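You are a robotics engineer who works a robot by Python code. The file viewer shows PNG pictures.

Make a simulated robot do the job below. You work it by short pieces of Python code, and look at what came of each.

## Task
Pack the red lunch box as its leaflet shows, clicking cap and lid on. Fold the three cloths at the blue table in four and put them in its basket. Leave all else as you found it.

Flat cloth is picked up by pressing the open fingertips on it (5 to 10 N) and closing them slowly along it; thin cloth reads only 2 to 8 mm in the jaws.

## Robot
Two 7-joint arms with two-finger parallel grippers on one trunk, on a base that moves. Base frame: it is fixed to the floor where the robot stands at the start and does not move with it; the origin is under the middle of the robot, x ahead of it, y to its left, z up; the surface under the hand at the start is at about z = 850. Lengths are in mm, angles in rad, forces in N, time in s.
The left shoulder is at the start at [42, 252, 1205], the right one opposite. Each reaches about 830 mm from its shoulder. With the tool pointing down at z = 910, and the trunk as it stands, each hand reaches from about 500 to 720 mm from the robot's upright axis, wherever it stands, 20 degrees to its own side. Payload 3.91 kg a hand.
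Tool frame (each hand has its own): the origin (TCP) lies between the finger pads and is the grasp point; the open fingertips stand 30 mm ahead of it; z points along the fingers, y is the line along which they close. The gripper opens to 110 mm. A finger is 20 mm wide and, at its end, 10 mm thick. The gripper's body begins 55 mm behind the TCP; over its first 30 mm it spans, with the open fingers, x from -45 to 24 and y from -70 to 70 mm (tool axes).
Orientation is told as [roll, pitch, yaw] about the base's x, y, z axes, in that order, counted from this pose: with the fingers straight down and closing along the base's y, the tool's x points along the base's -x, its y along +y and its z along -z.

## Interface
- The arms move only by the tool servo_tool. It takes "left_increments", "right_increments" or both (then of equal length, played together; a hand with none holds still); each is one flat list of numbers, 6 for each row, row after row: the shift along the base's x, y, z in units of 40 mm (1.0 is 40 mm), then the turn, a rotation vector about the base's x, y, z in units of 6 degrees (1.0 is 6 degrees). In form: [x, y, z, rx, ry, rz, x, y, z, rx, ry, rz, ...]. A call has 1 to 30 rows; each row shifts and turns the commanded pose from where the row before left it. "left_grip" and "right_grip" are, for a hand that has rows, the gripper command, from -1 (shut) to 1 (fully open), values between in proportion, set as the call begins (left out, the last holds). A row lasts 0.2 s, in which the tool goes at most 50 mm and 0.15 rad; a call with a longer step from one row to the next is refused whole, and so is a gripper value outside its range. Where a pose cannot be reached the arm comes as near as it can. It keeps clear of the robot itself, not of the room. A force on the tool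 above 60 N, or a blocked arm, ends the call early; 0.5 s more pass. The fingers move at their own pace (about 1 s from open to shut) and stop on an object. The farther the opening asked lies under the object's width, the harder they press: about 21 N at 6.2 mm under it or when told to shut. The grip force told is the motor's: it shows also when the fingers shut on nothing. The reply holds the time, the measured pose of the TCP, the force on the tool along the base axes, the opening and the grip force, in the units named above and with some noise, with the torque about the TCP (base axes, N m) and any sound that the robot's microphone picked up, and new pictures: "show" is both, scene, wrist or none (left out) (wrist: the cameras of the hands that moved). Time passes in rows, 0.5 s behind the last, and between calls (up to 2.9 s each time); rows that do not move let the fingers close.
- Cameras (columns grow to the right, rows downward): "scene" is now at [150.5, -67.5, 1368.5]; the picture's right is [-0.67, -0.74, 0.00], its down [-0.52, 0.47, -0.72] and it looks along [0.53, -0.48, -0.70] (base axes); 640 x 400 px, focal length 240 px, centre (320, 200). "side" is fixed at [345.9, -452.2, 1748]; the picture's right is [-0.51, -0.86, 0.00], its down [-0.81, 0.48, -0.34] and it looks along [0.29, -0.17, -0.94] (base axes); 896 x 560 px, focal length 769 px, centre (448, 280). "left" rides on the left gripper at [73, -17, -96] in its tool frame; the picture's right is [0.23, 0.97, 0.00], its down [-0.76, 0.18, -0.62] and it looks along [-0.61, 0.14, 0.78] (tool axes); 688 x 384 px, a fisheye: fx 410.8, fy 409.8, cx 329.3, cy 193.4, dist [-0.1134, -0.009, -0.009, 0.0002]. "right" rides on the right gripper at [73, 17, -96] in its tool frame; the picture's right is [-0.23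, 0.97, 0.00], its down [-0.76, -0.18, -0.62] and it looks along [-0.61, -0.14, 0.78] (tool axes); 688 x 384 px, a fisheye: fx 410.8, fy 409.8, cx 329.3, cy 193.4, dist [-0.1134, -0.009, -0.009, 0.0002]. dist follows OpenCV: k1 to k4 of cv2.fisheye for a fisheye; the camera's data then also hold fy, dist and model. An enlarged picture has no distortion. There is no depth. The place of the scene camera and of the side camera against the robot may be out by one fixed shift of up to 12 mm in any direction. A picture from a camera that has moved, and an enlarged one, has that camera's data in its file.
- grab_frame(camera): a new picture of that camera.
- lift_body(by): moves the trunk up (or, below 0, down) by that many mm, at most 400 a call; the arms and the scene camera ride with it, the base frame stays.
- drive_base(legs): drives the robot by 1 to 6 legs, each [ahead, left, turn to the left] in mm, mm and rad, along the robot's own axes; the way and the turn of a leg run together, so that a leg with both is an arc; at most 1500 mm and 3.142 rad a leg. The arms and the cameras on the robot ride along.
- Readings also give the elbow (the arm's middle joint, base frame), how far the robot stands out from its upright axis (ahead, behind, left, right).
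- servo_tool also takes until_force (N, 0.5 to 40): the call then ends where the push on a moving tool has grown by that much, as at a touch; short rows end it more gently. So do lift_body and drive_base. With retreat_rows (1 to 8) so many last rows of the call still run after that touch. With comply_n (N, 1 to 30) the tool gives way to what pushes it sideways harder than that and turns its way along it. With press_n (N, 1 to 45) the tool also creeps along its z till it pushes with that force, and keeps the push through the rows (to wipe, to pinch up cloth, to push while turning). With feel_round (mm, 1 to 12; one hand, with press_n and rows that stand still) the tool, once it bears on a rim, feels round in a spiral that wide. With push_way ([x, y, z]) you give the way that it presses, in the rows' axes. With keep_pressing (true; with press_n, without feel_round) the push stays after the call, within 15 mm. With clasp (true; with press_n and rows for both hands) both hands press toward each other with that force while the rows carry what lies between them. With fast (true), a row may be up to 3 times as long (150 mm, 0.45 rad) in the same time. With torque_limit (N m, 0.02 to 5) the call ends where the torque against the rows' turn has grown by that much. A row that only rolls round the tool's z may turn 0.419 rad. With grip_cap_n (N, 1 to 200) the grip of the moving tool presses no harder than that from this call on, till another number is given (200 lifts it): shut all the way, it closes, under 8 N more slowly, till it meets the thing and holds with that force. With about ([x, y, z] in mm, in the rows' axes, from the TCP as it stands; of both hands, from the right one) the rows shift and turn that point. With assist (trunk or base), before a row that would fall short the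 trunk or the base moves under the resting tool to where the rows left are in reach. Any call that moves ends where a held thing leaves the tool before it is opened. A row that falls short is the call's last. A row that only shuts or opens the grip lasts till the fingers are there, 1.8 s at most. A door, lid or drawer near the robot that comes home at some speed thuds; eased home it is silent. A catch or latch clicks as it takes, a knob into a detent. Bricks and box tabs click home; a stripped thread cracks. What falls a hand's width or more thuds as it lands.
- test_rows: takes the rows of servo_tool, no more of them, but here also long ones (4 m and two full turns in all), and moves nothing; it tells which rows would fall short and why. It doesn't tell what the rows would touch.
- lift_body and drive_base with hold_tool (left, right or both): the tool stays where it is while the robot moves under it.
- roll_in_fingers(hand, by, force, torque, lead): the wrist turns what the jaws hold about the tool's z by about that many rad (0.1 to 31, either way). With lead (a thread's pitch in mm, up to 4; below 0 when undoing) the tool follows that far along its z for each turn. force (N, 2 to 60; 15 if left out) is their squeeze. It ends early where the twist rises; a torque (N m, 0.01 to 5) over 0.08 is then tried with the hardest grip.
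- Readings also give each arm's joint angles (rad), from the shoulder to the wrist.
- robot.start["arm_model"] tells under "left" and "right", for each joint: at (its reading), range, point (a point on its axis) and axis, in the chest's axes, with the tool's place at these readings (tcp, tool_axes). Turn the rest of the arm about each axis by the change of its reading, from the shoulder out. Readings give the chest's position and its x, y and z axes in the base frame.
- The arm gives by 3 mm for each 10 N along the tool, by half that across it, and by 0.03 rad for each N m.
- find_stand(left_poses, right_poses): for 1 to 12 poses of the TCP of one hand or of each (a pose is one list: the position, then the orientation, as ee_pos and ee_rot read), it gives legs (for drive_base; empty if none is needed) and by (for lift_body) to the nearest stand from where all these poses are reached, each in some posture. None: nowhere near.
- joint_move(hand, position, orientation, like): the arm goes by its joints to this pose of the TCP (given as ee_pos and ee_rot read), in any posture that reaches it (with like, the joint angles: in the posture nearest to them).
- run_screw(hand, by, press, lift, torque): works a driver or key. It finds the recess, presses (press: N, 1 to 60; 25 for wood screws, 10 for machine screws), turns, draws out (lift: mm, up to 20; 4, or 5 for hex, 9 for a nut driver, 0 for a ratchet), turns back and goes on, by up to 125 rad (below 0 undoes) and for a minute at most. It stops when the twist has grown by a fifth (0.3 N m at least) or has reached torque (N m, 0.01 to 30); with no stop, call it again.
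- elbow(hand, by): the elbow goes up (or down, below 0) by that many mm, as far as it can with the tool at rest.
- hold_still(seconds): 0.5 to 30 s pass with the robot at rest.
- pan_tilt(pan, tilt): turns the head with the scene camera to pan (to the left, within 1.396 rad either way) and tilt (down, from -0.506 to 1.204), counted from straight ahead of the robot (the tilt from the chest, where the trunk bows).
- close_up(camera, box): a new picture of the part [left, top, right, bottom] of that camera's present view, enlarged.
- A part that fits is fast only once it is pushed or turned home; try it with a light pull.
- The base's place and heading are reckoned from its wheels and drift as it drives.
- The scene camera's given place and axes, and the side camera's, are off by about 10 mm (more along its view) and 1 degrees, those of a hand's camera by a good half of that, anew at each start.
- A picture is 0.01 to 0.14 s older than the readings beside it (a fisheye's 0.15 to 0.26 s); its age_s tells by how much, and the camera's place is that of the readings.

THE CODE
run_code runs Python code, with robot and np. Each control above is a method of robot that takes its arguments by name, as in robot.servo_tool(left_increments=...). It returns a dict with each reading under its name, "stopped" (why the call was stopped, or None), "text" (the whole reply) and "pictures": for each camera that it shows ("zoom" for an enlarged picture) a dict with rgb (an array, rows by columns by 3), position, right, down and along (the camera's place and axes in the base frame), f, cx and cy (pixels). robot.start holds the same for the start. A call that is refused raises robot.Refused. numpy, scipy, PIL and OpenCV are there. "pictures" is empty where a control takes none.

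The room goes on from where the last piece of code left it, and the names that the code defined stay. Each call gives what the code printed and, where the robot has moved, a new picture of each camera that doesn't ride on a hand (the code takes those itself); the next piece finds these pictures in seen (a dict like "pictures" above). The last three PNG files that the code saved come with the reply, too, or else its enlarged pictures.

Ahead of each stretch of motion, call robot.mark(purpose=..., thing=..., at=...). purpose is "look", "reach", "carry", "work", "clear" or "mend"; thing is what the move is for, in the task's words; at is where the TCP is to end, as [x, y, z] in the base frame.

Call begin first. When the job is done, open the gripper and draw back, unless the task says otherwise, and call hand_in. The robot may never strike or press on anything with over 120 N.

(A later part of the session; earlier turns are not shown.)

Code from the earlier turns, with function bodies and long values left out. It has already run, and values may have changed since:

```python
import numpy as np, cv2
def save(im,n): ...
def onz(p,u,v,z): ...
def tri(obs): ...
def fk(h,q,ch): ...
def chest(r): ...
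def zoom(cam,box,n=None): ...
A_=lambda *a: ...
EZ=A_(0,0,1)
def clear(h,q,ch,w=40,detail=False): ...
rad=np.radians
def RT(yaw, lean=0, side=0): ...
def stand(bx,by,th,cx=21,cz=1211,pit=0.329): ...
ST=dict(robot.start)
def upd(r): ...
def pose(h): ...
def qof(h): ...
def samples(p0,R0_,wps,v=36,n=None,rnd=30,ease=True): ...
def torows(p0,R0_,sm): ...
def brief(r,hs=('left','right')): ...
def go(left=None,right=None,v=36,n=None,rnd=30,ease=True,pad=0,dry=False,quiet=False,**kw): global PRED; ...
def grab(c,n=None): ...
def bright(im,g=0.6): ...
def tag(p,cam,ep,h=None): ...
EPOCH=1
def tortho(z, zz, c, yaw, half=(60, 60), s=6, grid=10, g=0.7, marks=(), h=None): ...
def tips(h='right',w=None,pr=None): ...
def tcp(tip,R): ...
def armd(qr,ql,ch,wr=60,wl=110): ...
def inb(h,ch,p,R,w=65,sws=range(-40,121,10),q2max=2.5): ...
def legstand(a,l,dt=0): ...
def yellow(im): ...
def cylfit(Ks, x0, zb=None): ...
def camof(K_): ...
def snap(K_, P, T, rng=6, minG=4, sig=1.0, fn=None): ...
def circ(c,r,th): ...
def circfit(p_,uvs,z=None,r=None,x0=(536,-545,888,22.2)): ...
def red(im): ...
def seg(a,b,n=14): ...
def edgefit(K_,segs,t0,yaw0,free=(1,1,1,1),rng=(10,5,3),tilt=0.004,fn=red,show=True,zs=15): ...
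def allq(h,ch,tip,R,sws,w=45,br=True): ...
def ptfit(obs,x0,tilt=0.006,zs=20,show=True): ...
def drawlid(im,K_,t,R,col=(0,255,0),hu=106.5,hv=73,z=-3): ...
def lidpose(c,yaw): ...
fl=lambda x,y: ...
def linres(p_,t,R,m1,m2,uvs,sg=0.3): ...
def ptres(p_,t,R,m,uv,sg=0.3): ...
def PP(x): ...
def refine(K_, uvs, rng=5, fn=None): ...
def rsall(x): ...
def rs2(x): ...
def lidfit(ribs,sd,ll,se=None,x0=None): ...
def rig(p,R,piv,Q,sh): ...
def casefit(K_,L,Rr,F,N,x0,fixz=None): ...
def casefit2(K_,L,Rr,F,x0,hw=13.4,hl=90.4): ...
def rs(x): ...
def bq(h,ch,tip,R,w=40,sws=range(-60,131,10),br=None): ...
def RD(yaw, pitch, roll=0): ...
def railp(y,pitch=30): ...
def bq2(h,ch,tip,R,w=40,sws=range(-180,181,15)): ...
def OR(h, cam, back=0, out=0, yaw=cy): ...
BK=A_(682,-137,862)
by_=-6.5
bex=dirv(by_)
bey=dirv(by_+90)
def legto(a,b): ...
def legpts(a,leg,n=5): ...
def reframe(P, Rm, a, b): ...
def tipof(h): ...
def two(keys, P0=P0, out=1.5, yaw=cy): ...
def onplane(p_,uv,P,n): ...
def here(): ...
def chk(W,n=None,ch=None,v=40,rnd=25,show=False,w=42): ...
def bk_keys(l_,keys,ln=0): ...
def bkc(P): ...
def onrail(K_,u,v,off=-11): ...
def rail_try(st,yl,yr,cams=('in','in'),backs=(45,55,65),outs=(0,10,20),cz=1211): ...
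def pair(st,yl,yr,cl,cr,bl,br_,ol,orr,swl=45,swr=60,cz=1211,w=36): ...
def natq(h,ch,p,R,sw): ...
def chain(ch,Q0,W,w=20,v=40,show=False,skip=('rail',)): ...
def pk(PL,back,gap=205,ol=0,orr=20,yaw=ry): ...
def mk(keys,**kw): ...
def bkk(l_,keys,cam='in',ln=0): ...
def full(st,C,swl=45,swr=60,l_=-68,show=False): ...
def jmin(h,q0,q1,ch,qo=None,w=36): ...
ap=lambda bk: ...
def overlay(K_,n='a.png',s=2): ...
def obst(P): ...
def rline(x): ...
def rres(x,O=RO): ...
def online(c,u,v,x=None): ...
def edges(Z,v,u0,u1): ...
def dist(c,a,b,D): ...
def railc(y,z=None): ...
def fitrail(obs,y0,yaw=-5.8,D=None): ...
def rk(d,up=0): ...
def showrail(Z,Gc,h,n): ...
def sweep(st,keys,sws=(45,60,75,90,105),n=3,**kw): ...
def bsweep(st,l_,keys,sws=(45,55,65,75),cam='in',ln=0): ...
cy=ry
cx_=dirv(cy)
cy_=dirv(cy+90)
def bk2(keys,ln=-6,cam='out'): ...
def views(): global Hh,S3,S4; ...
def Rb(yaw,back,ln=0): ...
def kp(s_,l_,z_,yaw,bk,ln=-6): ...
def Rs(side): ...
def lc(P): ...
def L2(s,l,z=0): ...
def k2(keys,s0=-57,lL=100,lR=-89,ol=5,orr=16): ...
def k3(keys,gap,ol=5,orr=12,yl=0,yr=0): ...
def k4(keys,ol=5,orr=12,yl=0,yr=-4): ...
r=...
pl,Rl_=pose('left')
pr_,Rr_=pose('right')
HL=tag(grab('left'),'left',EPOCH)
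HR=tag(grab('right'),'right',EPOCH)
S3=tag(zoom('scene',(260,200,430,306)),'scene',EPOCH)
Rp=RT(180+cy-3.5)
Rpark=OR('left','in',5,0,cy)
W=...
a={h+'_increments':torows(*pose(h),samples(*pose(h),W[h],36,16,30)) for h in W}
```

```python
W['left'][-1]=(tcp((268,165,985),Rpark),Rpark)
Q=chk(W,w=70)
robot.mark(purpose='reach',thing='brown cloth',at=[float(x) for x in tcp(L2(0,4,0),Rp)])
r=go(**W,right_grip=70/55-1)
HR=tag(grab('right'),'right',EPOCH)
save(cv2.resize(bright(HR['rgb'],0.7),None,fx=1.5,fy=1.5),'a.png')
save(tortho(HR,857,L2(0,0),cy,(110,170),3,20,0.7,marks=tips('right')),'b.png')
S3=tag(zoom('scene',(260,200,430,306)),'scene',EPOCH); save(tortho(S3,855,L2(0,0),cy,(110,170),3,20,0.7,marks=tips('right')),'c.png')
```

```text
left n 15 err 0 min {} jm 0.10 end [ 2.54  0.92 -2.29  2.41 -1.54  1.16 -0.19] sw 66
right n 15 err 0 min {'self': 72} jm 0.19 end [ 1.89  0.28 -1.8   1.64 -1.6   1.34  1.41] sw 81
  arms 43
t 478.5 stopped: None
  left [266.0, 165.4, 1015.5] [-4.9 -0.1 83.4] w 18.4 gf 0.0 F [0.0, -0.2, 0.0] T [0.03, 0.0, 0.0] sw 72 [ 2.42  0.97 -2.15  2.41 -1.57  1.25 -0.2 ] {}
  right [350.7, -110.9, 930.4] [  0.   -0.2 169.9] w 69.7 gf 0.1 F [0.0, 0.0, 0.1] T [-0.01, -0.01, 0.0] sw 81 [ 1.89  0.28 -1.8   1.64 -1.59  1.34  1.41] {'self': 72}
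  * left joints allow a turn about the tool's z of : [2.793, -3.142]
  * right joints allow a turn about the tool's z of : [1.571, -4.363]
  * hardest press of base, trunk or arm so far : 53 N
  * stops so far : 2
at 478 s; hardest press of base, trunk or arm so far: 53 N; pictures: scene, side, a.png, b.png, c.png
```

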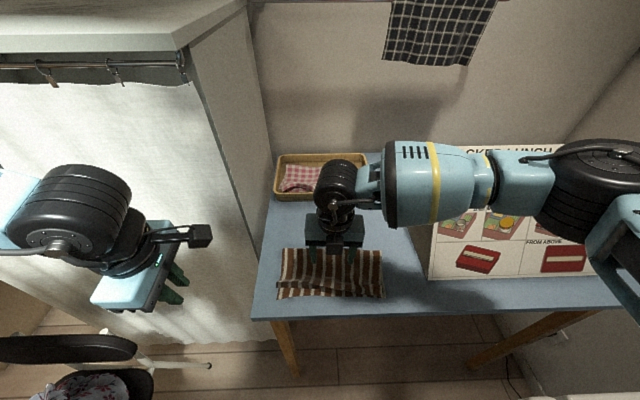

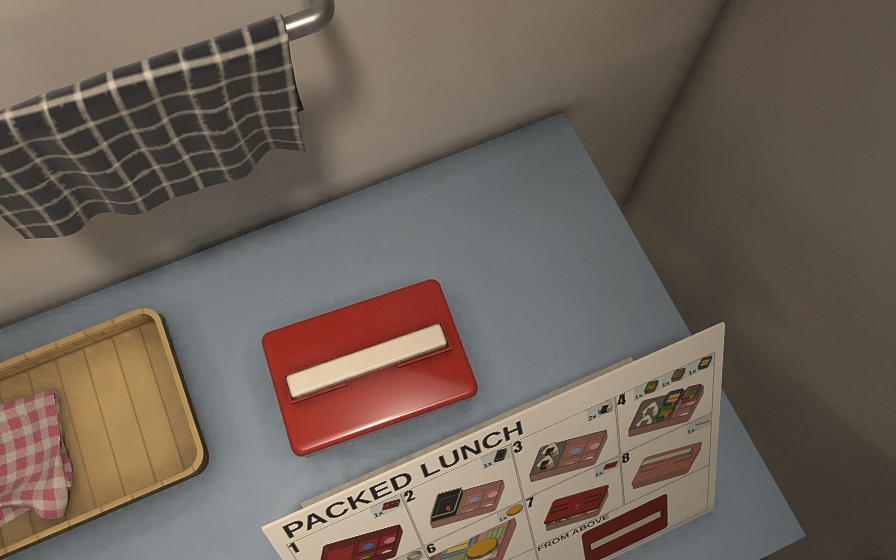

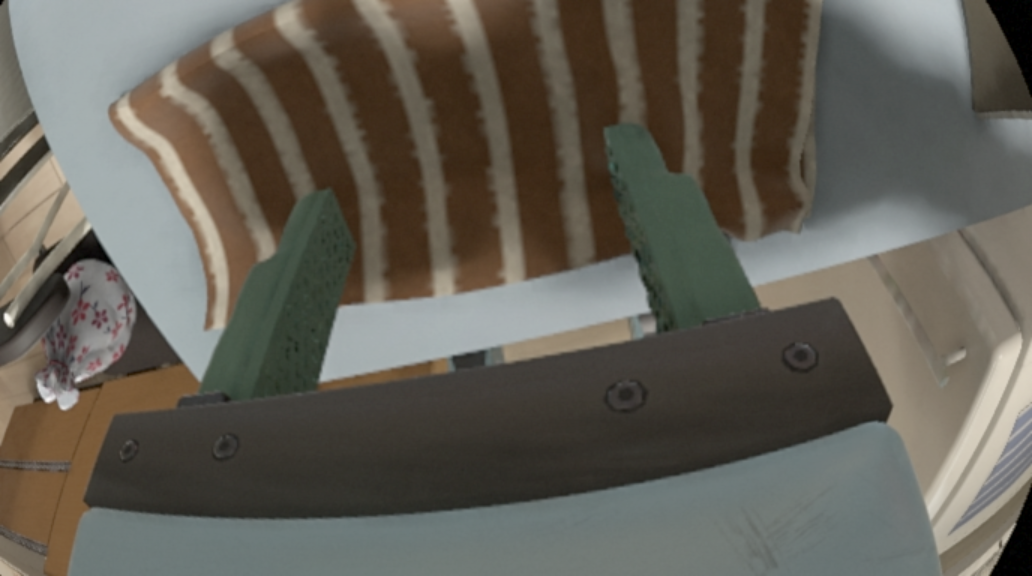

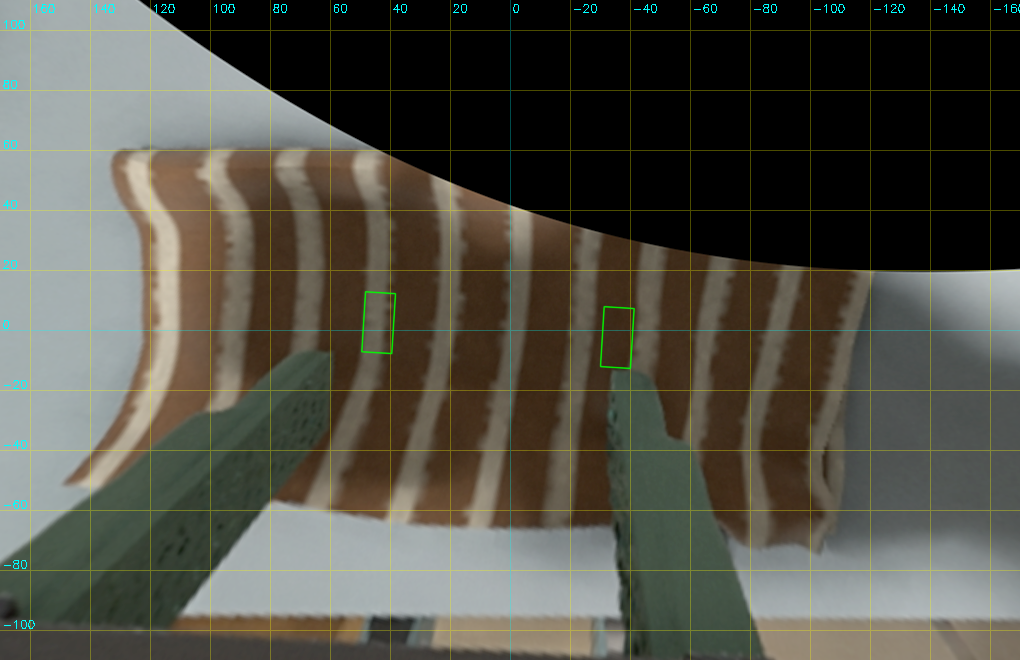

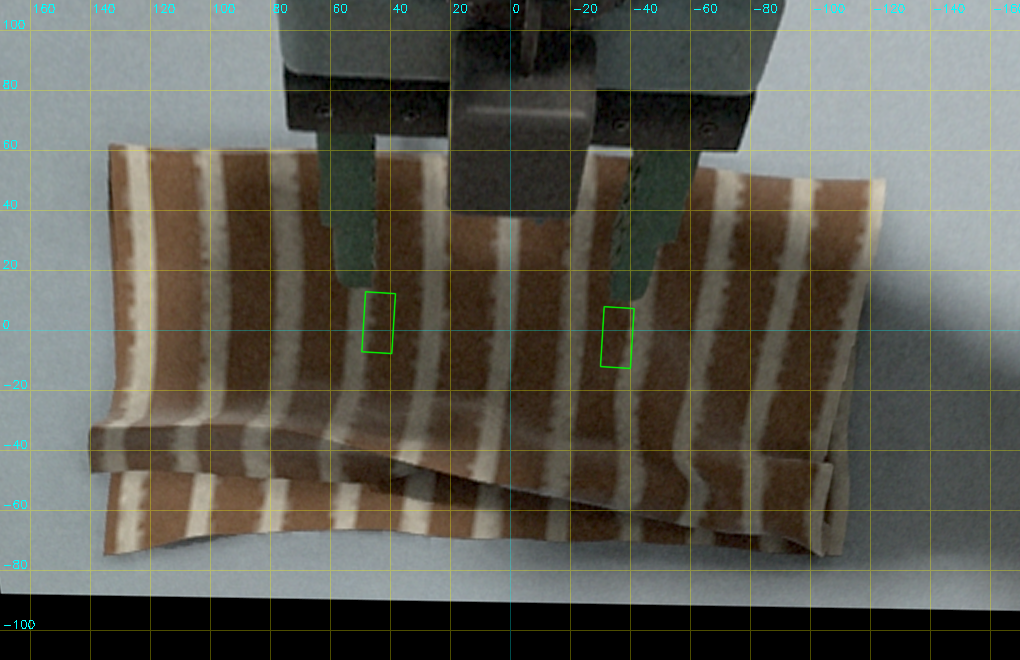

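```python
r=go(right=[(tcp(L2(2,1,5),Rp),Rp)],v=25)
robot.mark(purpose='work',thing='brown cloth',at=[float(x) for x in tcp(L2(2,1,0),Rp)])
r=upd(robot.servo_tool(right_increments=[0.]*6*6,press_n=9)); brief(r,('right',))
H0=tag(grab('right'),'right',EPOCH)
r=upd(robot.servo_tool(right_increments=[0.]*6*8,right_grip=-1,grip_cap_n=7.5,press_n=9)); brief(r,('right',))
HR=tag(grab('right'),'right',EPOCH)
save(cv2.resize(bright(H0['rgb'],0.6),None,fx=1.5,fy=1.5),'a.png')
save(cv2.resize(bright(HR['rgb'],0.6),None,fx=1.5,fy=1.5),'b.png')
S3=tag(zoom('scene',(260,200,430,306)),'scene',EPOCH); save(tortho(S3,855,L2(0,0),cy,(110,170),3,20,0.6,marks=tips('right')),'c.png')
```

```text
t 479.5 stopped: None
  right [351.3, -114.0, 891.2] [  0.    0.2 169.9] w 69.7 gf 0.0 F [0.1, 0.0, 0.1] T [0.0, 0.01, 0.0] sw 81 [ 1.83  0.27 -1.84  1.61 -1.66  1.28  1.41] {'self': 72}
  * right joints allow a turn about the tool's z of : [1.571, -4.363]
  * hardest press of base, trunk or arm so far : 53 N
  * stops so far : 2
t 481.0 stopped: None
  right [351.5, -114.2, 885.9] [  0.3   0.3 169.9] w 69.7 gf 0.4 F [-0.2, -0.4, 7.1] T [-0.18, 0.06, -0.01] sw 80 [ 1.82  0.27 -1.85  1.59 -1.67  1.28  1.41] {'self': 71}
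  * left_mean force : [-0.01, -0.1, -0.26]
  * right_mean force : [-0.45, -0.39, 6.89]
  * right joints allow a turn about the tool's z of : [1.571, -4.363]
  * hardest press of base, trunk or arm so far : 53 N
  * stops so far : 2
t 487.6 stopped: None
  right [352.1, -114.1, 885.8] [1.000e-01 5.000e-01 1.697e+02] w 2.8 gf 8.7 F [0.6, -1.2, 8.3] T [-0.08, 0.03, 0.0] sw 81 [ 1.82  0.27 -1.84  1.6  -1.68  1.28  1.41] {'self': 72}
  * left_mean force : [0.18, -0.05, -0.05]
  * right_mean force : [0.11, -0.85, 8.94]
  * right joints allow a turn about the tool's z of : [1.571, -4.363]
  * hardest press of base, trunk or arm so far : 53 N
  * stops so far : 2
at 488 s; hardest press of base, trunk or arm so far: 53 N; pictures: scene, side, a.png, b.png, c.png
```

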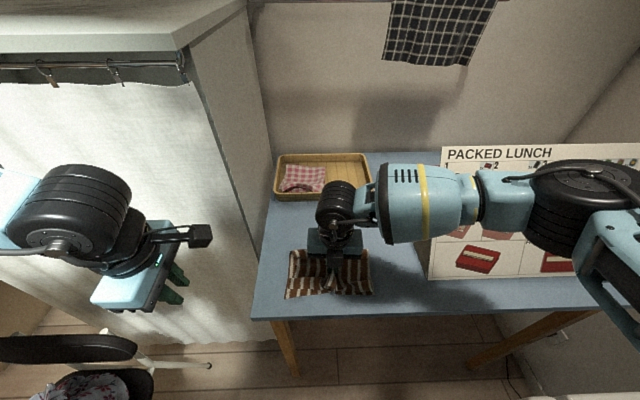

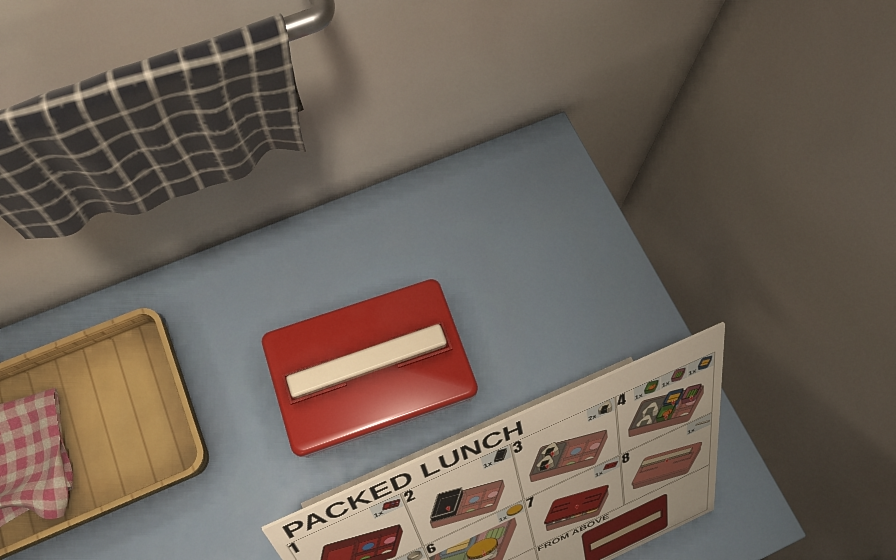

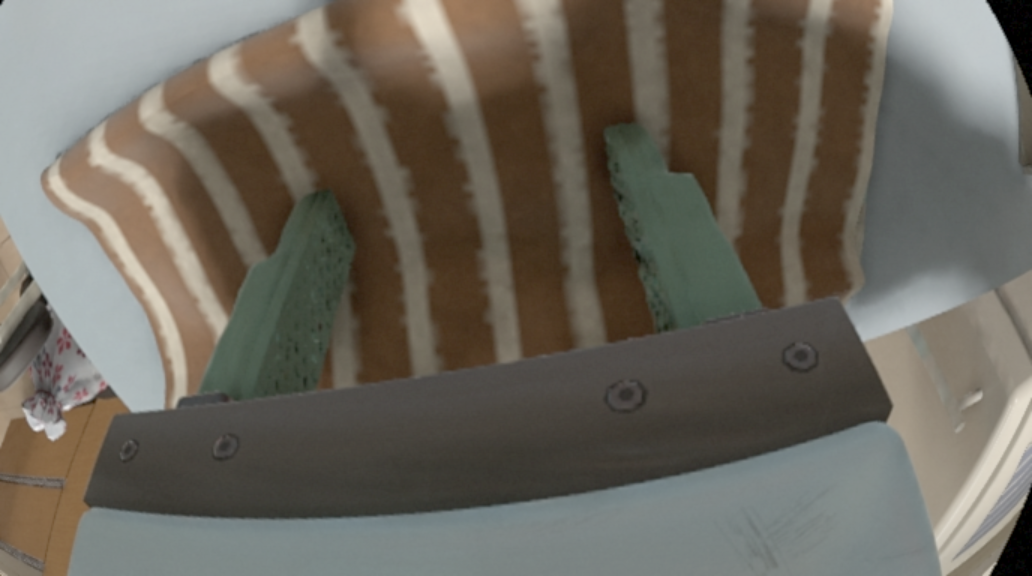

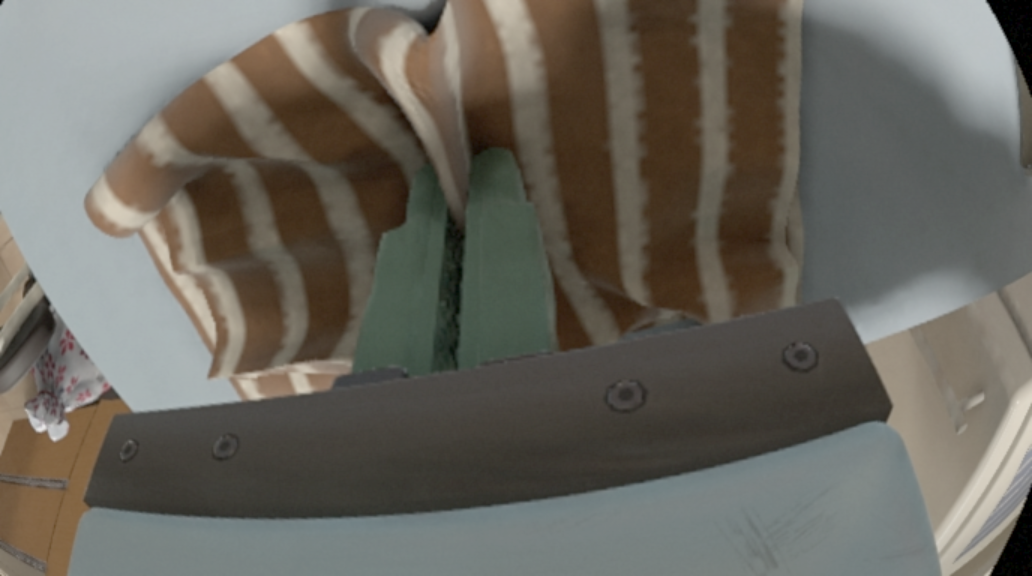

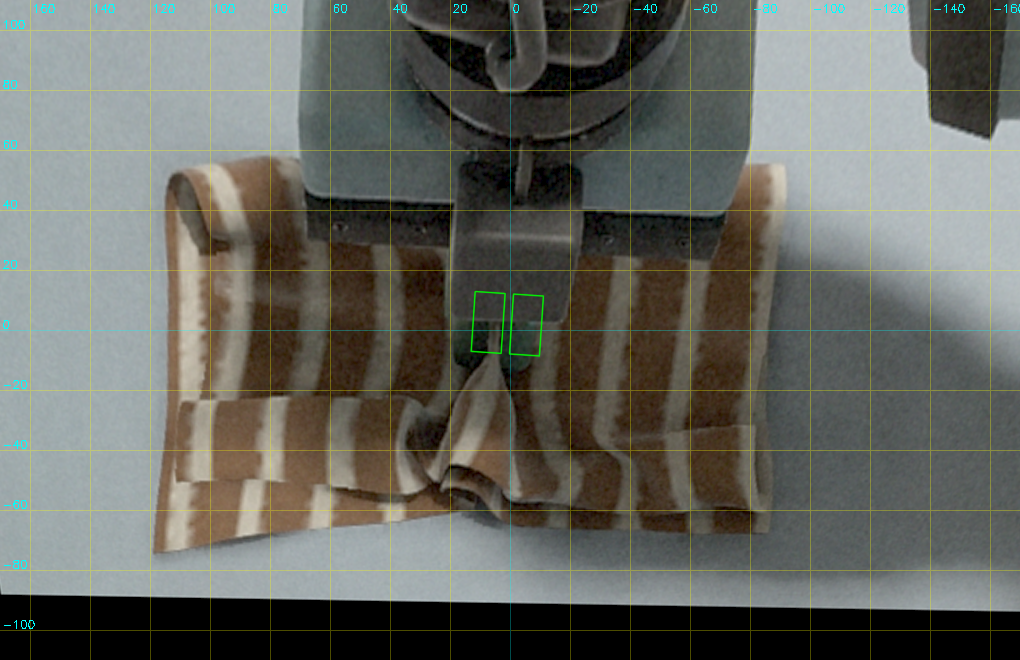

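```python
robot.mark(purpose='work',thing='brown cloth',at=[float(x) for x in tcp(L2(2,1,70),Rp)])
r=go(right=[(tcp(L2(2,1,55),Rp),Rp)],v=14,right_grip=-1,grip_cap_n=200)
HR=tag(grab('right'),'right',EPOCH); HL=tag(grab('left'),'left',EPOCH)
save(cv2.resize(bright(HL['rgb'],0.6),None,fx=1.5,fy=1.5),'a.png')
save(cv2.resize(bright(HR['rgb'],0.6),None,fx=1.5,fy=1.5),'b.png')
S3=tag(zoom('scene',(275,225,395,305)),'scene',EPOCH); save(cv2.resize(bright(S3['rgb'],0.6),None,fx=1.5,fy=1.5),'c.png')
```

```text
t 489.1 stopped: None
  right [351.8, -114.6, 936.7] [ 1.000e-01 -3.000e-01  1.702e+02] w 2.5 gf 21.2 F [0.1, 0.0, -0.1] T [-0.01, 0.0, 0.0] sw 82 [ 1.89  0.3  -1.78  1.64 -1.59  1.36  1.4 ] {'self': 73}
  * right joints allow a turn about the tool's z of : [1.571, -4.363]
  * hardest press of base, trunk or arm so far : 53 N
  * stops so far : 2
at 489 s; hardest press of base, trunk or arm so far: 53 N; pictures: scene, side, a.png, b.png, c.png
```

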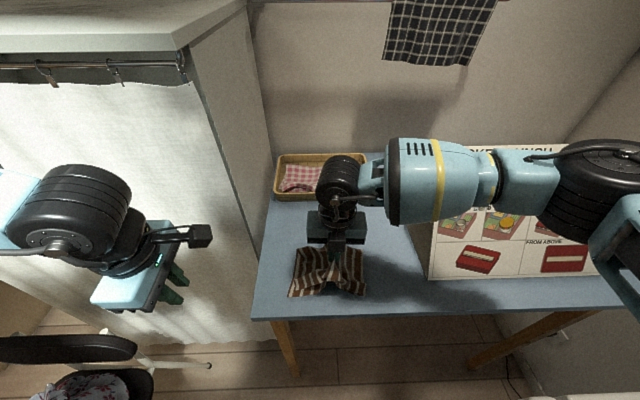

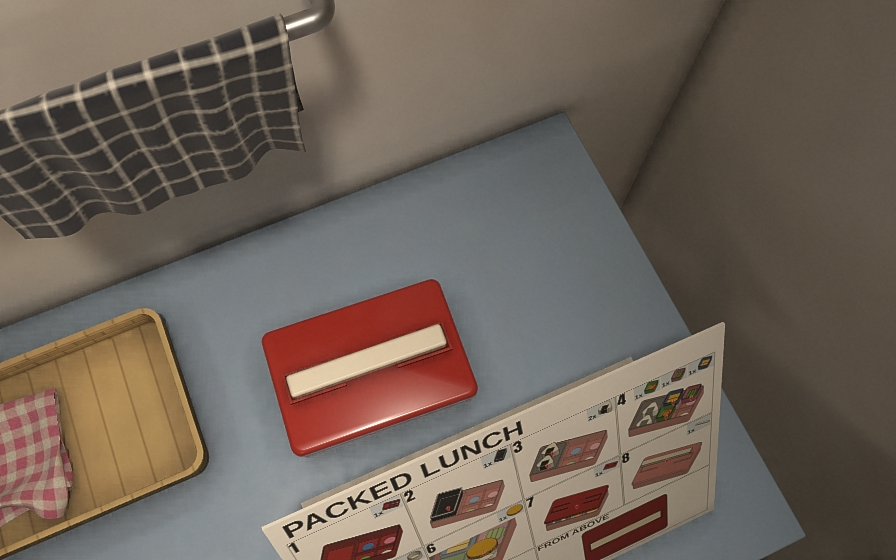

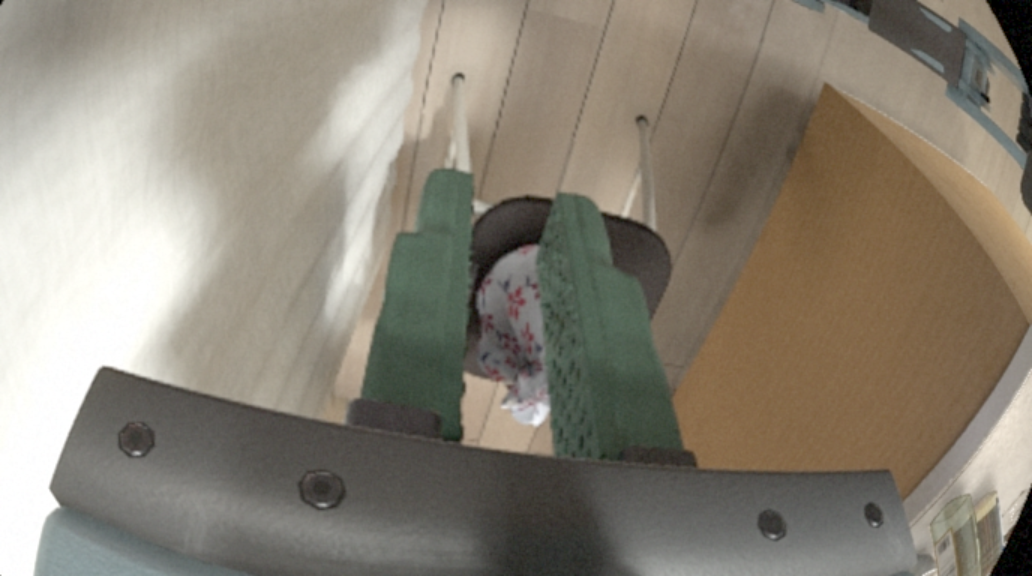

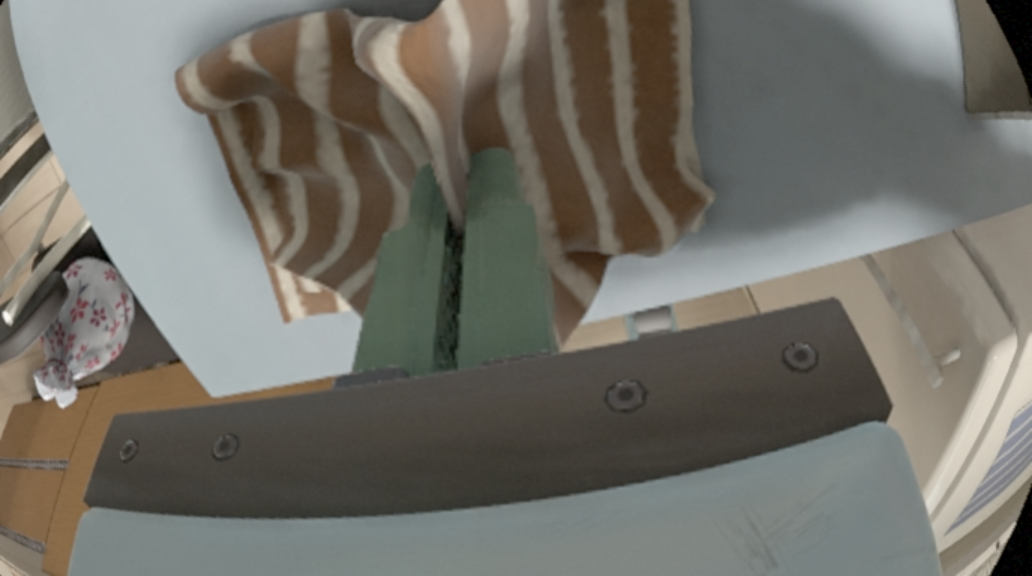

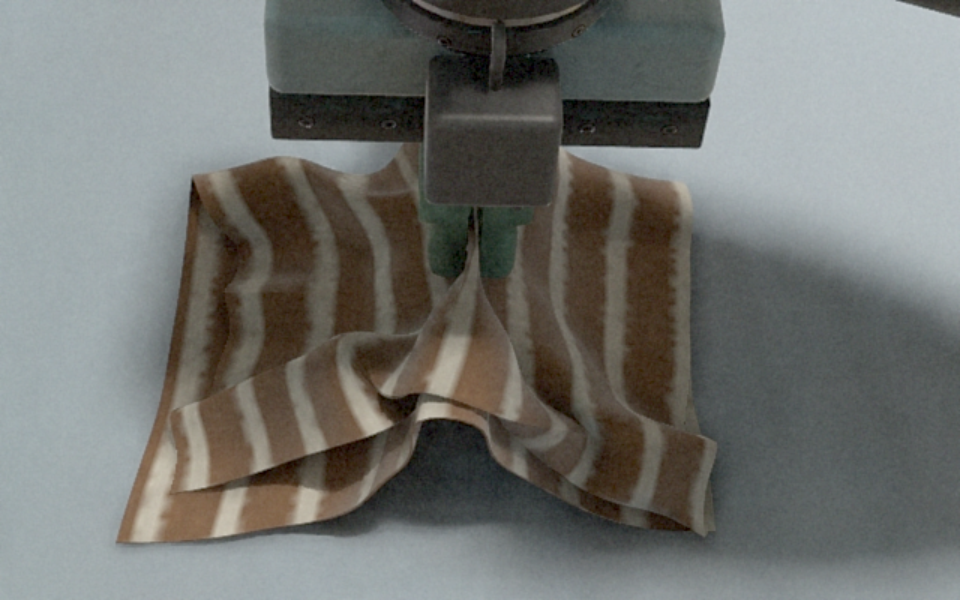

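```python
robot.mark(purpose='work',thing='brown cloth',at=[float(x) for x in tcp(L2(2,1,140),Rp)])
r=go(right=[(tcp(L2(2,1,140),Rp),Rp)],v=18)
HR=tag(grab('right'),'right',EPOCH)
save(cv2.resize(bright(HR['rgb'],0.6),None,fx=1.5,fy=1.5),'b.png')
S3=tag(zoom('scene',(275,215,395,295)),'scene',EPOCH); save(cv2.resize(bright(S3['rgb'],0.6),None,fx=1.5,fy=1.5),'c.png')
```

```text
t 491.0 stopped: None
  right [352.2, -113.8, 1025.9] [ 1.000e-01 -3.000e-01  1.702e+02] w 2.5 gf 20.8 F [0.0, 0.1, 0.0] T [-0.03, 0.0, -0.02] sw 83 [ 2.02  0.31 -1.68  1.66 -1.46  1.49  1.39] {'self': 73}
  * right joints allow a turn about the tool's z of : [1.571, -4.363]
  * hardest press of base, trunk or arm so far : 53 N
  * stops so far : 2
at 491 s; hardest press of base, trunk or arm so far: 53 N; pictures: scene, side, b.png, c.png
```

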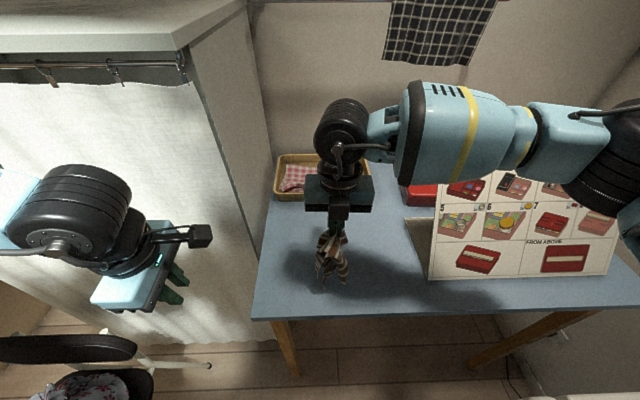

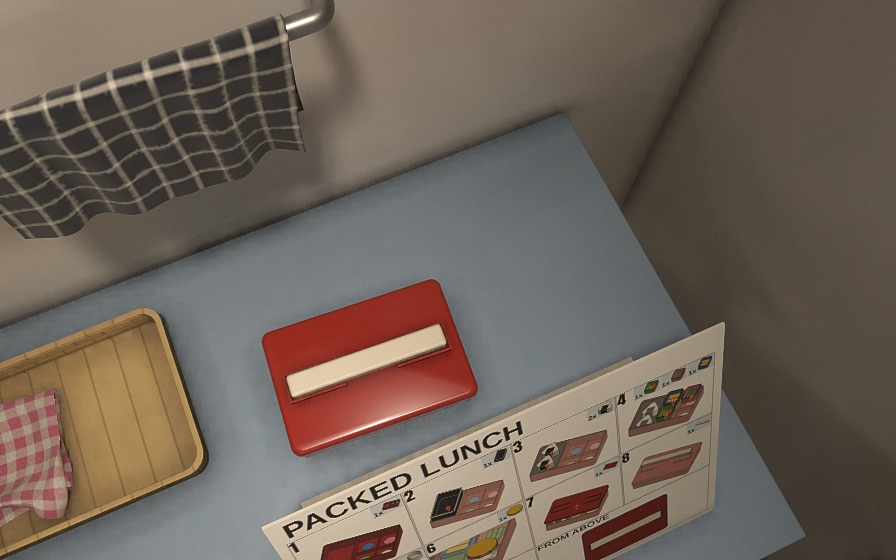

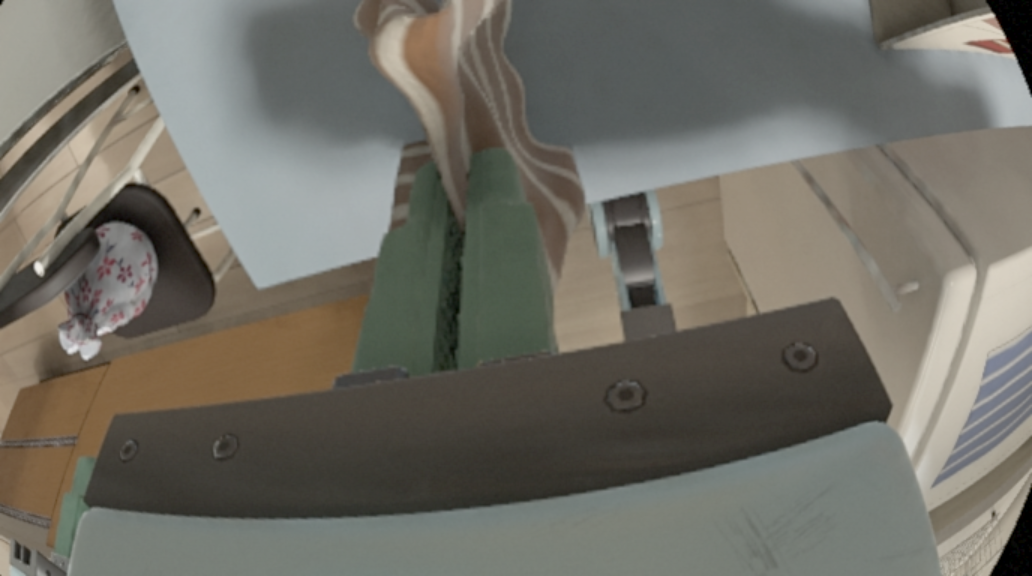

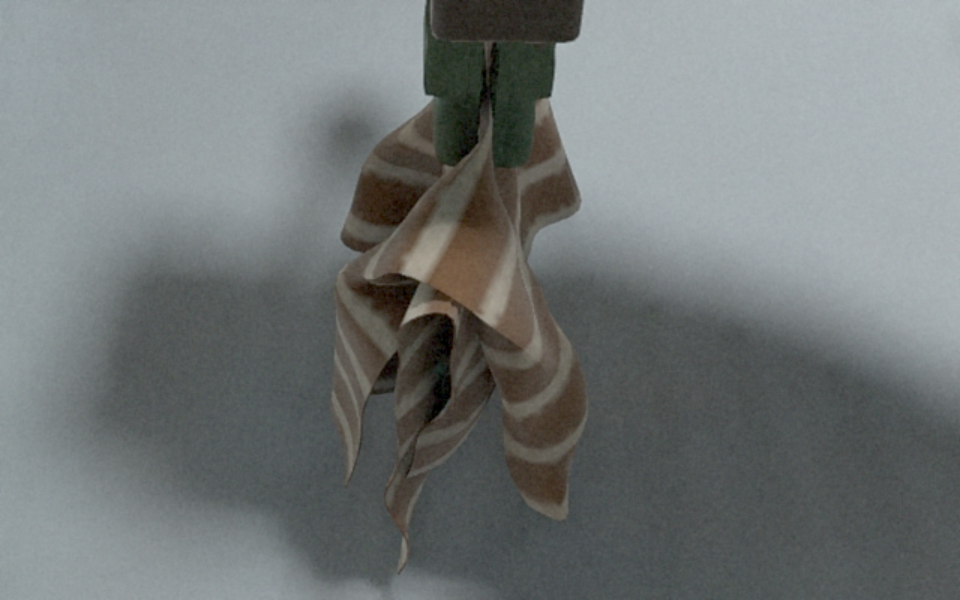

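```python
print(here())
C=(-45,55,-7)
chC=stand(*C); 
a=here()
for t in np.linspace(0,1,4):
    st=np.array(a)*(1-t)+np.array(C)*t; ch=stand(*st)
    print(st.round(),clear('right',qof('right'),ch,10,True),clear('left',qof('left'),ch,20,True))
Q0={'right':qof('right')}
def wayU(l_=-66,ln=-6):
    return [kp(-150,l_+45,165,215,8,-2),kp(-20,l_+5,165,262,25,ln),kp(95,l_,150,270,40,ln),kp(100,l_,112,270,42,ln),kp(35,l_,85,270,40,ln),kp(-42,l_,10,270,35,ln)]
print(bkc(fk('right',qof('right'),chC)[0]))
for ln in (0,-6,-10):
    print(ln); chain(chC,Q0,{'right':wayU(ln=ln)},w=10)
print(np.round(chest(ST)[0]) if isinstance(chest(ST),tuple) else chest(ST), stand(*a))
```

```text
(-106.6, -23.4, np.float64(-6.990085100596043))
[-107.  -23.   -7.] {'self': 73} {}
[-86.   3.  -7.] {'self': 73} {}
[-66.  29.  -7.] {'cab': 74, 'self': 73} {}
[-45.  55.  -7.] {'cab': 42, 'self': 73} {}
[-283.   70.  166.]
0
   right err 64 {'cab': 47, 'self': 23, 'leaf': 80, 'dark': 72, 'table': 52} jm 0.03 [ 1.64 -0.12 -1.47  0.06 -1.87  0.83 -1.31] sw 82
-6
   right err 60 {'cab': 47, 'self': 19, 'dark': 80, 'table': 51} jm 0.03 [ 1.64 -0.16 -1.51  0.06 -2.02  0.87 -1.14] sw 84
-10
   right err 49 {'cab': 47, 'self': 35, 'leaf': 68, 'table': 58} jm 0.27 [ 1.98  0.19 -2.3   1.12 -1.93  0.81 -0.24] sw 51
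[ -80.  -27. 1210.] (array([ -85.75608825,  -25.95564926, 1211.        ]), array([[ 0.93933179,  0.12169758,  0.32069532],
       [-0.11517045,  0.99256723, -0.0393201 ],
       [-0.32309682,  0.        ,  0.94636591]]))
at 491 s; hardest press of base, trunk or arm so far: 53 N; pictures: none, as the robot has not moved
```

```python
keys=[(-20,165,25),(95,150,40),(100,112,42),(35,85,40),(-42,10,35)]
for st in [(-45,55,-7),(-20,55,-7),(0,50,-7),(-20,30,-7),(0,30,-7),(0,10,-7),(0,-10,-7),(0,0,0),(-10,-10,0),(-10,30,0),(0,-25,5)]:
    for ln in (0,-6): 
        print(ln,end=' '); bsweep(st,-66,keys,sws=(55,65,75,85),ln=ln)
```

```text
0 (-45, 55, -7) -66  | sw55 -99 self q4 0.93 | sw65 -99 self q4 0.93 | sw75 -99 self q4 0.93 | sw85 -99 self q4 0.93
-6 (-45, 55, -7) -66  | sw55 -99 self q4 0.90 | sw65 -99 self q4 0.90 | sw75 -99 self q4 0.90 | sw85 -99 self q4 0.90
0 (-20, 55, -7) -66  | sw55  26 leaf q4 0.27 | sw65  17 leaf q4 0.27 | sw75  10 leaf q4 0.27 | sw85   6 leaf q4 0.27
-6 (-20, 55, -7) -66  | sw55 -99 self q4 1.10 | sw65 -99 self q4 1.10 | sw75 -99 self q4 1.10 | sw85 -99 self q4 1.10
0 (0, 50, -7) -66  | sw55  20 leaf q4 0.69 | sw65  10 leaf q4 0.69 | sw75   3 leaf q4 0.69 | sw85  -3 leaf q4 0.69
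-6 (0, 50, -7) -66  | sw55  37 leaf q4 0.64 | sw65  24 leaf q4 0.64 | sw75  15 leaf q4 0.64 | sw85   8 leaf q4 0.64
0 (-20, 30, -7) -66  | sw55 -99 self q4 0.36 | sw65 -99 self q4 0.36 | sw75 -99 self q4 0.36 | sw85 -99 self q4 0.36
-6 (-20, 30, -7) -66  | sw55 -99 self q4 1.08 | sw65 -99 self q4 1.08 | sw75 -99 self q4 1.08 | sw85 -99 self q4 1.08
0 (0, 30, -7) -66  | sw55  17 leaf q4 0.69 | sw65   7 leaf q4 0.69 | sw75  -1 leaf q4 0.69 | sw85  -8 leaf q4 0.69
-6 (0, 30, -7) -66  | sw55  33 leaf q4 0.62 | sw65  20 leaf q4 0.62 | sw75  10 leaf q4 0.62 | sw85   3 leaf q4 0.62
0 (0, 10, -7) -66  | sw55  14 leaf q4 0.67 | sw65   3 leaf q4 0.67 | sw75  -6 leaf q4 0.67 | sw85 -13 leaf q4 0.67
-6 (0, 10, -7) -66  | sw55  29 leaf q4 0.59 | sw65  16 leaf q4 0.59 | sw75   6 leaf q4 0.59 | sw85  -1 leaf q4 0.59
0 (0, -10, -7) -66  | sw55  11 leaf q4 0.65 | sw65  -1 leaf q4 0.65 | sw75 -11 leaf q4 0.65 | sw85 -18 leaf q4 0.65
-6 (0, -10, -7) -66  | sw55  26 leaf q4 0.55 | sw65  12 leaf q4 0.55 | sw75   2 leaf q4 0.55 | sw85  -5 leaf q4 0.55
0 (0, 0, 0) -66  | sw55   6 leaf q4 0.97 | sw65 -11 leaf q4 0.97 | sw75 -22 leaf q4 0.97 | sw85 -29 leaf q4 0.97
-6 (0, 0, 0) -66  | sw55  20 leaf q4 0.92 | sw65   3 leaf q4 0.92 | sw75  -8 leaf q4 0.92 | sw85 -15 leaf q4 0.92
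0 (-10, -10, 0) -66  | sw55   6 leaf q4 0.88 | sw65 -10 leaf q4 0.88 | sw75 -20 leaf q4 0.88 | sw85 -27 leaf q4 0.88
-6 (-10, -10, 0) -66  | sw55  21 leaf q4 0.82 | sw65   5 leaf q4 0.82 | sw75  -6 leaf q4 0.82 | sw85 -13 leaf q4 0.82
0 (-10, 30, 0) -66  | sw55  12 leaf q4 0.90 | sw65   0 leaf q4 0.90 | sw75 -10 leaf q4 0.90 | sw85 -17 leaf q4 0.90
-6 (-10, 30, 0) -66  | sw55  27 leaf q4 0.86 | sw65  12 leaf q4 0.86 | sw75   2 leaf q4 0.86 | sw85  -5 leaf q4 0.86
0 (0, -25, 5) -66  | sw55   0 leaf q4 1.12 | sw65 -21 leaf q4 1.12 | sw75 -36 leaf q4 1.12 | sw85 -44 leaf q4 1.12
-6 (0, -25, 5) -66  | sw55  15 leaf q4 1.07 | sw65  -5 leaf q4 1.07 | sw75 -19 leaf q4 1.07 | sw85 -26 leaf q4 1.07
at 491 s; hardest press of base, trunk or arm so far: 53 N; pictures: none, as the robot has not moved
```

```python
def ev(st,l_,ln,sw,yaw=0,cz=1211,keys=((85,150,40),(88,112,42),(30,85,40),(-40,10,33))):
    ch=stand(*st,cz=cz); o=[]
    for s_,z_,bk in keys:
        p,R=kp(s_,l_-(s_-20)*np.tan(rad(-yaw)),z_,270+yaw,bk,ln); q=natq('right',ch,p,R,sw)
        if q is None: o.append('   none   '); continue
        d=clear('right',q,ch,10,True); d.pop('table',None); k=min(d,key=d.get) if d else ' '
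        o.append('%3d%-4s %.2f'%(d.get(k,80),k[:4],q[3]))
    print(st,l_,'ln',ln,'sw',sw,'yaw',yaw,'cz',cz,' | '.join(o))
for st in [(-10,55,-7),(0,80,-7),(0,110,-7),(10,110,-14),(10,80,-14)]:
    for ln,sw in ((-6,55),(-10,55),(-10,65),(-10,80),(-14,80)):
        ev(st,-62,ln,sw)
    ev(st,-62,-10,80,cz=1261)
```

```text
(-10, 55, -7) -62 ln -6 sw 55 yaw 0 cz 1211  47self 0.66 |  48self 0.66 |  63leaf 1.10 |  44leaf 1.32
(-10, 55, -7) -62 ln -10 sw 55 yaw 0 cz 1211  41self 0.61 |  42self 0.60 |  61self 1.07 |  54leaf 1.29
(-10, 55, -7) -62 ln -10 sw 65 yaw 0 cz 1211  44self 0.61 |  45self 0.60 |  59leaf 1.07 |  43leaf 1.29
(-10, 55, -7) -62 ln -10 sw 80 yaw 0 cz 1211  47self 0.61 |  48self 0.60 |  44leaf 1.07 |  30leaf 1.29
(-10, 55, -7) -62 ln -14 sw 80 yaw 0 cz 1211  39self 0.52 |  40self 0.51 |  56leaf 1.03 |  41leaf 1.26
(-10, 55, -7) -62 ln -10 sw 80 yaw 0 cz 1261  45self 0.54 |  42self 0.46 |  53leaf 0.99 |  39leaf 1.19
(0, 80, -7) -62 ln -6 sw 55 yaw 0 cz 1211  58self 0.79 |  58self 0.78 |  65leaf 1.18 |  46leaf 1.38
(0, 80, -7) -62 ln -10 sw 55 yaw 0 cz 1211  53self 0.75 |  54self 0.74 |  70self 1.15 |  56leaf 1.36
(0, 80, -7) -62 ln -10 sw 65 yaw 0 cz 1211  56self 0.75 |  57self 0.74 |  61leaf 1.15 |  44leaf 1.36
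(0, 80, -7) -62 ln -10 sw 80 yaw 0 cz 1211  61self 0.75 |  61self 0.74 |  44leaf 1.15 |  31leaf 1.36
(0, 80, -7) -62 ln -14 sw 80 yaw 0 cz 1211  55self 0.70 |  55self 0.69 |  55leaf 1.12 |  42leaf 1.33
(0, 80, -7) -62 ln -10 sw 80 yaw 0 cz 1261  59self 0.70 |  58self 0.65 |  53leaf 1.08 |  40leaf 1.26
(0, 110, -7) -62 ln -6 sw 55 yaw 0 cz 1211  64self 0.78 |  64self 0.78 |  69leaf 1.17 |  52leaf 1.38
(0, 110, -7) -62 ln -10 sw 55 yaw 0 cz 1211  59self 0.76 |  60self 0.75 |  77self 1.15 |  63leaf 1.36
(0, 110, -7) -62 ln -10 sw 65 yaw 0 cz 1211  63self 0.76 |  64self 0.75 |  67leaf 1.15 |  51leaf 1.36
(0, 110, -7) -62 ln -10 sw 80 yaw 0 cz 1211  67self 0.76 |  68self 0.75 |  51leaf 1.15 |  39leaf 1.36
(0, 110, -7) -62 ln -14 sw 80 yaw 0 cz 1211  61self 0.71 |  62self 0.70 |  62leaf 1.13 |  49leaf 1.34
(0, 110, -7) -62 ln -10 sw 80 yaw 0 cz 1261  66self 0.71 |  64self 0.65 |  60leaf 1.08 |  48leaf 1.27
(10, 110, -14) -62 ln -6 sw 55 yaw 0 cz 1211  34self 0.49 |  36self 0.48 |  60self 1.03 |  59leaf 1.26
(10, 110, -14) -62 ln -10 sw 55 yaw 0 cz 1211  28self 0.43 |  30self 0.41 |  55self 1.00 |  66self 1.24
(10, 110, -14) -62 ln -10 sw 65 yaw 0 cz 1211  30self 0.43 |  31self 0.41 |  61self 1.00 |  61leaf 1.24
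(10, 110, -14) -62 ln -10 sw 80 yaw 0 cz 1211  32self 0.43 |  33self 0.41 |  63leaf 1.00 |  49leaf 1.24
(10, 110, -14) -62 ln -14 sw 80 yaw 0 cz 1211  21self 0.29 |    none    |  62self 0.97 |  60leaf 1.22
(10, 110, -14) -62 ln -10 sw 80 yaw 0 cz 1261  25self 0.27 |    none    |  64self 0.92 |  59leaf 1.14
(10, 80, -14) -62 ln -6 sw 55 yaw 0 cz 1211  29self 0.50 |  30self 0.49 |  53self 1.03 |  53leaf 1.26
(10, 80, -14) -62 ln -10 sw 55 yaw 0 cz 1211  22self 0.42 |  23self 0.40 |  49self 1.00 |  59self 1.24
(10, 80, -14) -62 ln -10 sw 65 yaw 0 cz 1211  24self 0.42 |  25self 0.40 |  54self 1.00 |  53leaf 1.24
(10, 80, -14) -62 ln -10 sw 80 yaw 0 cz 1211  26self 0.42 |  27self 0.40 |  56leaf 1.00 |  41leaf 1.24
(10, 80, -14) -62 ln -14 sw 80 yaw 0 cz 1211    none    |    none    |  55self 0.96 |  52leaf 1.21
(10, 80, -14) -62 ln -10 sw 80 yaw 0 cz 1261    none    |    none    |  57self 0.92 |  51leaf 1.14
at 491 s; hardest press of base, trunk or arm so far: 53 N; pictures: none, as the robot has not moved
```

```python
K=tag(grab('scene'),'scene',EPOCH); c=camof(K)
print('chair foot',onz(c,208,366,0).round(),'seat',onz(c,155,385,450).round(),'back',onz(c,135,350,800).round(), 'table leg',onz(c,298,378,0).round())
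print({k:v for k,v in ST.items() if 'stand' in k or 'out' in k})
C2=(-5,105,-7)
a=here()
for t in np.linspace(0,1,4):
    st=np.array(a)*(1-t)+np.array(C2)*t; ch=stand(*st)
    q=natq('right',ch,*pose('right'),83)
    print(st.round(),q.round(2),clear('right',q,ch,10,True),clear('left',qof('left'),ch,20,True),armd(q,qof('left'),ch,10,20))
chC=stand(*C2)
def wayU(l_=-62,ln=-10):
    return [kp(-170,-25,168,215,8,-3),kp(-30,l_+3,165,262,27,ln),kp(92,l_,150,270,40,ln),kp(92,l_,112,270,42,ln),kp(30,l_,85,270,40,ln),kp(-40,l_,10,270,33,ln)]
chain(chC,{'right':q},{'right':wayU()},w=10)
print(legto(a,C2))
```

```text
chair foot [378. 465.   0.] seat [246. 457. 450.] back [246. 336. 800.] table leg [274.  35.   0.]
{'stands out': [560.0, 280.0, 590.0, 380.0], "left joints allow a turn about the tool's z of": [2.793, -3.142], "right joints allow a turn about the tool's z of": [1.571, -4.363]}
[-107.  -23.   -7.] [ 2.01  0.31 -1.67  1.64 -1.47  1.5   1.38] {'self': 72} {} 118.33406896796743
[-73.  19.  -7.] [ 2.02  0.46 -1.68  1.85 -1.48  1.49  1.42] {} {} 146.46989955619367
[-39.  62.  -7.] [ 2.04  0.62 -1.7   2.02 -1.48  1.48  1.44] {} {'cab': 76} 184.04640125033163
[ -5. 105.  -7.] [ 2.07  0.79 -1.73  2.17 -1.49  1.48  1.42] {} {'cab': 47} 227.27498972029906
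   right err 0 {'self': 59, 'wall': 72, 'leaf': 46, 'table': 62} jm 0.38 [ 1.85  0.46 -1.97  1.33 -2.18  1.   -0.34] sw 72
[85.20676328116335, 139.81747944391216, -0.00017304763960307025]
at 493 s; hardest press of base, trunk or arm so far: 53 N; pictures: none, as the robot has not moved
```

```python
HR=tag(grab('right'),'right',EPOCH)
print(tri([(camof(K),135,349),(camof(HR),98/1.5,238/1.5)]))
print(tri([(camof(K),208,366),(camof(HR),163/1.5,128/1.5)]))
```

```text
(array([307.6, 458.4, 603.4]), array([3.2, 3.2]))
(array([318.6, 342. , 436. ]), array([49.3, 49.3]))
at 493 s; hardest press of base, trunk or arm so far: 53 N; pictures: none, as the robot has not moved
```

```python
robot.mark(purpose='carry',thing='brown cloth',at=[float(x) for x in wayU()[-1][0]])
r=upd(robot.drive_base(legs=[[float(x) for x in legto(here(),C2)]],hold_tool='right')); brief(r)
print(here())
K=tag(grab('scene'),'scene',EPOCH); overlay(K,'a.png')
S3=tag(zoom('scene',(330,130,510,250)),'scene',EPOCH); save(tortho(S3,895,BK,by_,(130,190),2.6,20,0.7,marks=[([BK+a*103*bex+b*154*bey for a,b in((-1,-1),(-1,1),(1,1),(1,-1))],(0,255,0))]),'b.png')
Q=chk({'right':wayU()},w=10)
```

```text
t 497.0 stopped: None
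  left [369.2, 296.4, 1015.0] [-4.9  0.  83.6] w 18.4 gf 0.0 F [0.0, 0.1, 0.0] T [-0.03, 0.0, 0.0] sw 72 [ 2.42  0.97 -2.15  2.41 -1.57  1.25 -0.19] {'cab': 40}
  right [355.5, -111.3, 1025.4] [ -0.2   0.  170. ] w 2.5 gf 20.4 F [0.2, 0.1, 0.0] T [-0.02, 0.03, 0.0] sw 84 [ 2.06  0.8  -1.7   2.2  -1.5   1.48  1.44] {}
  * hardest press of base, trunk or arm so far : 53 N
  * stops so far : 2
(-0.3, 107.4, np.float64(-6.7609019825437136))
right n 22 err 0 min {'self': 66, 'wall': 72, 'leaf': 41, 'table': 62} jm 0.36 end [ 1.85  0.5  -1.95  1.39 -2.21  1.03 -0.32] sw 73
  arms 229
at 497 s; hardest press of base, trunk or arm so far: 53 N; pictures: scene, side, a.png, b.png
```

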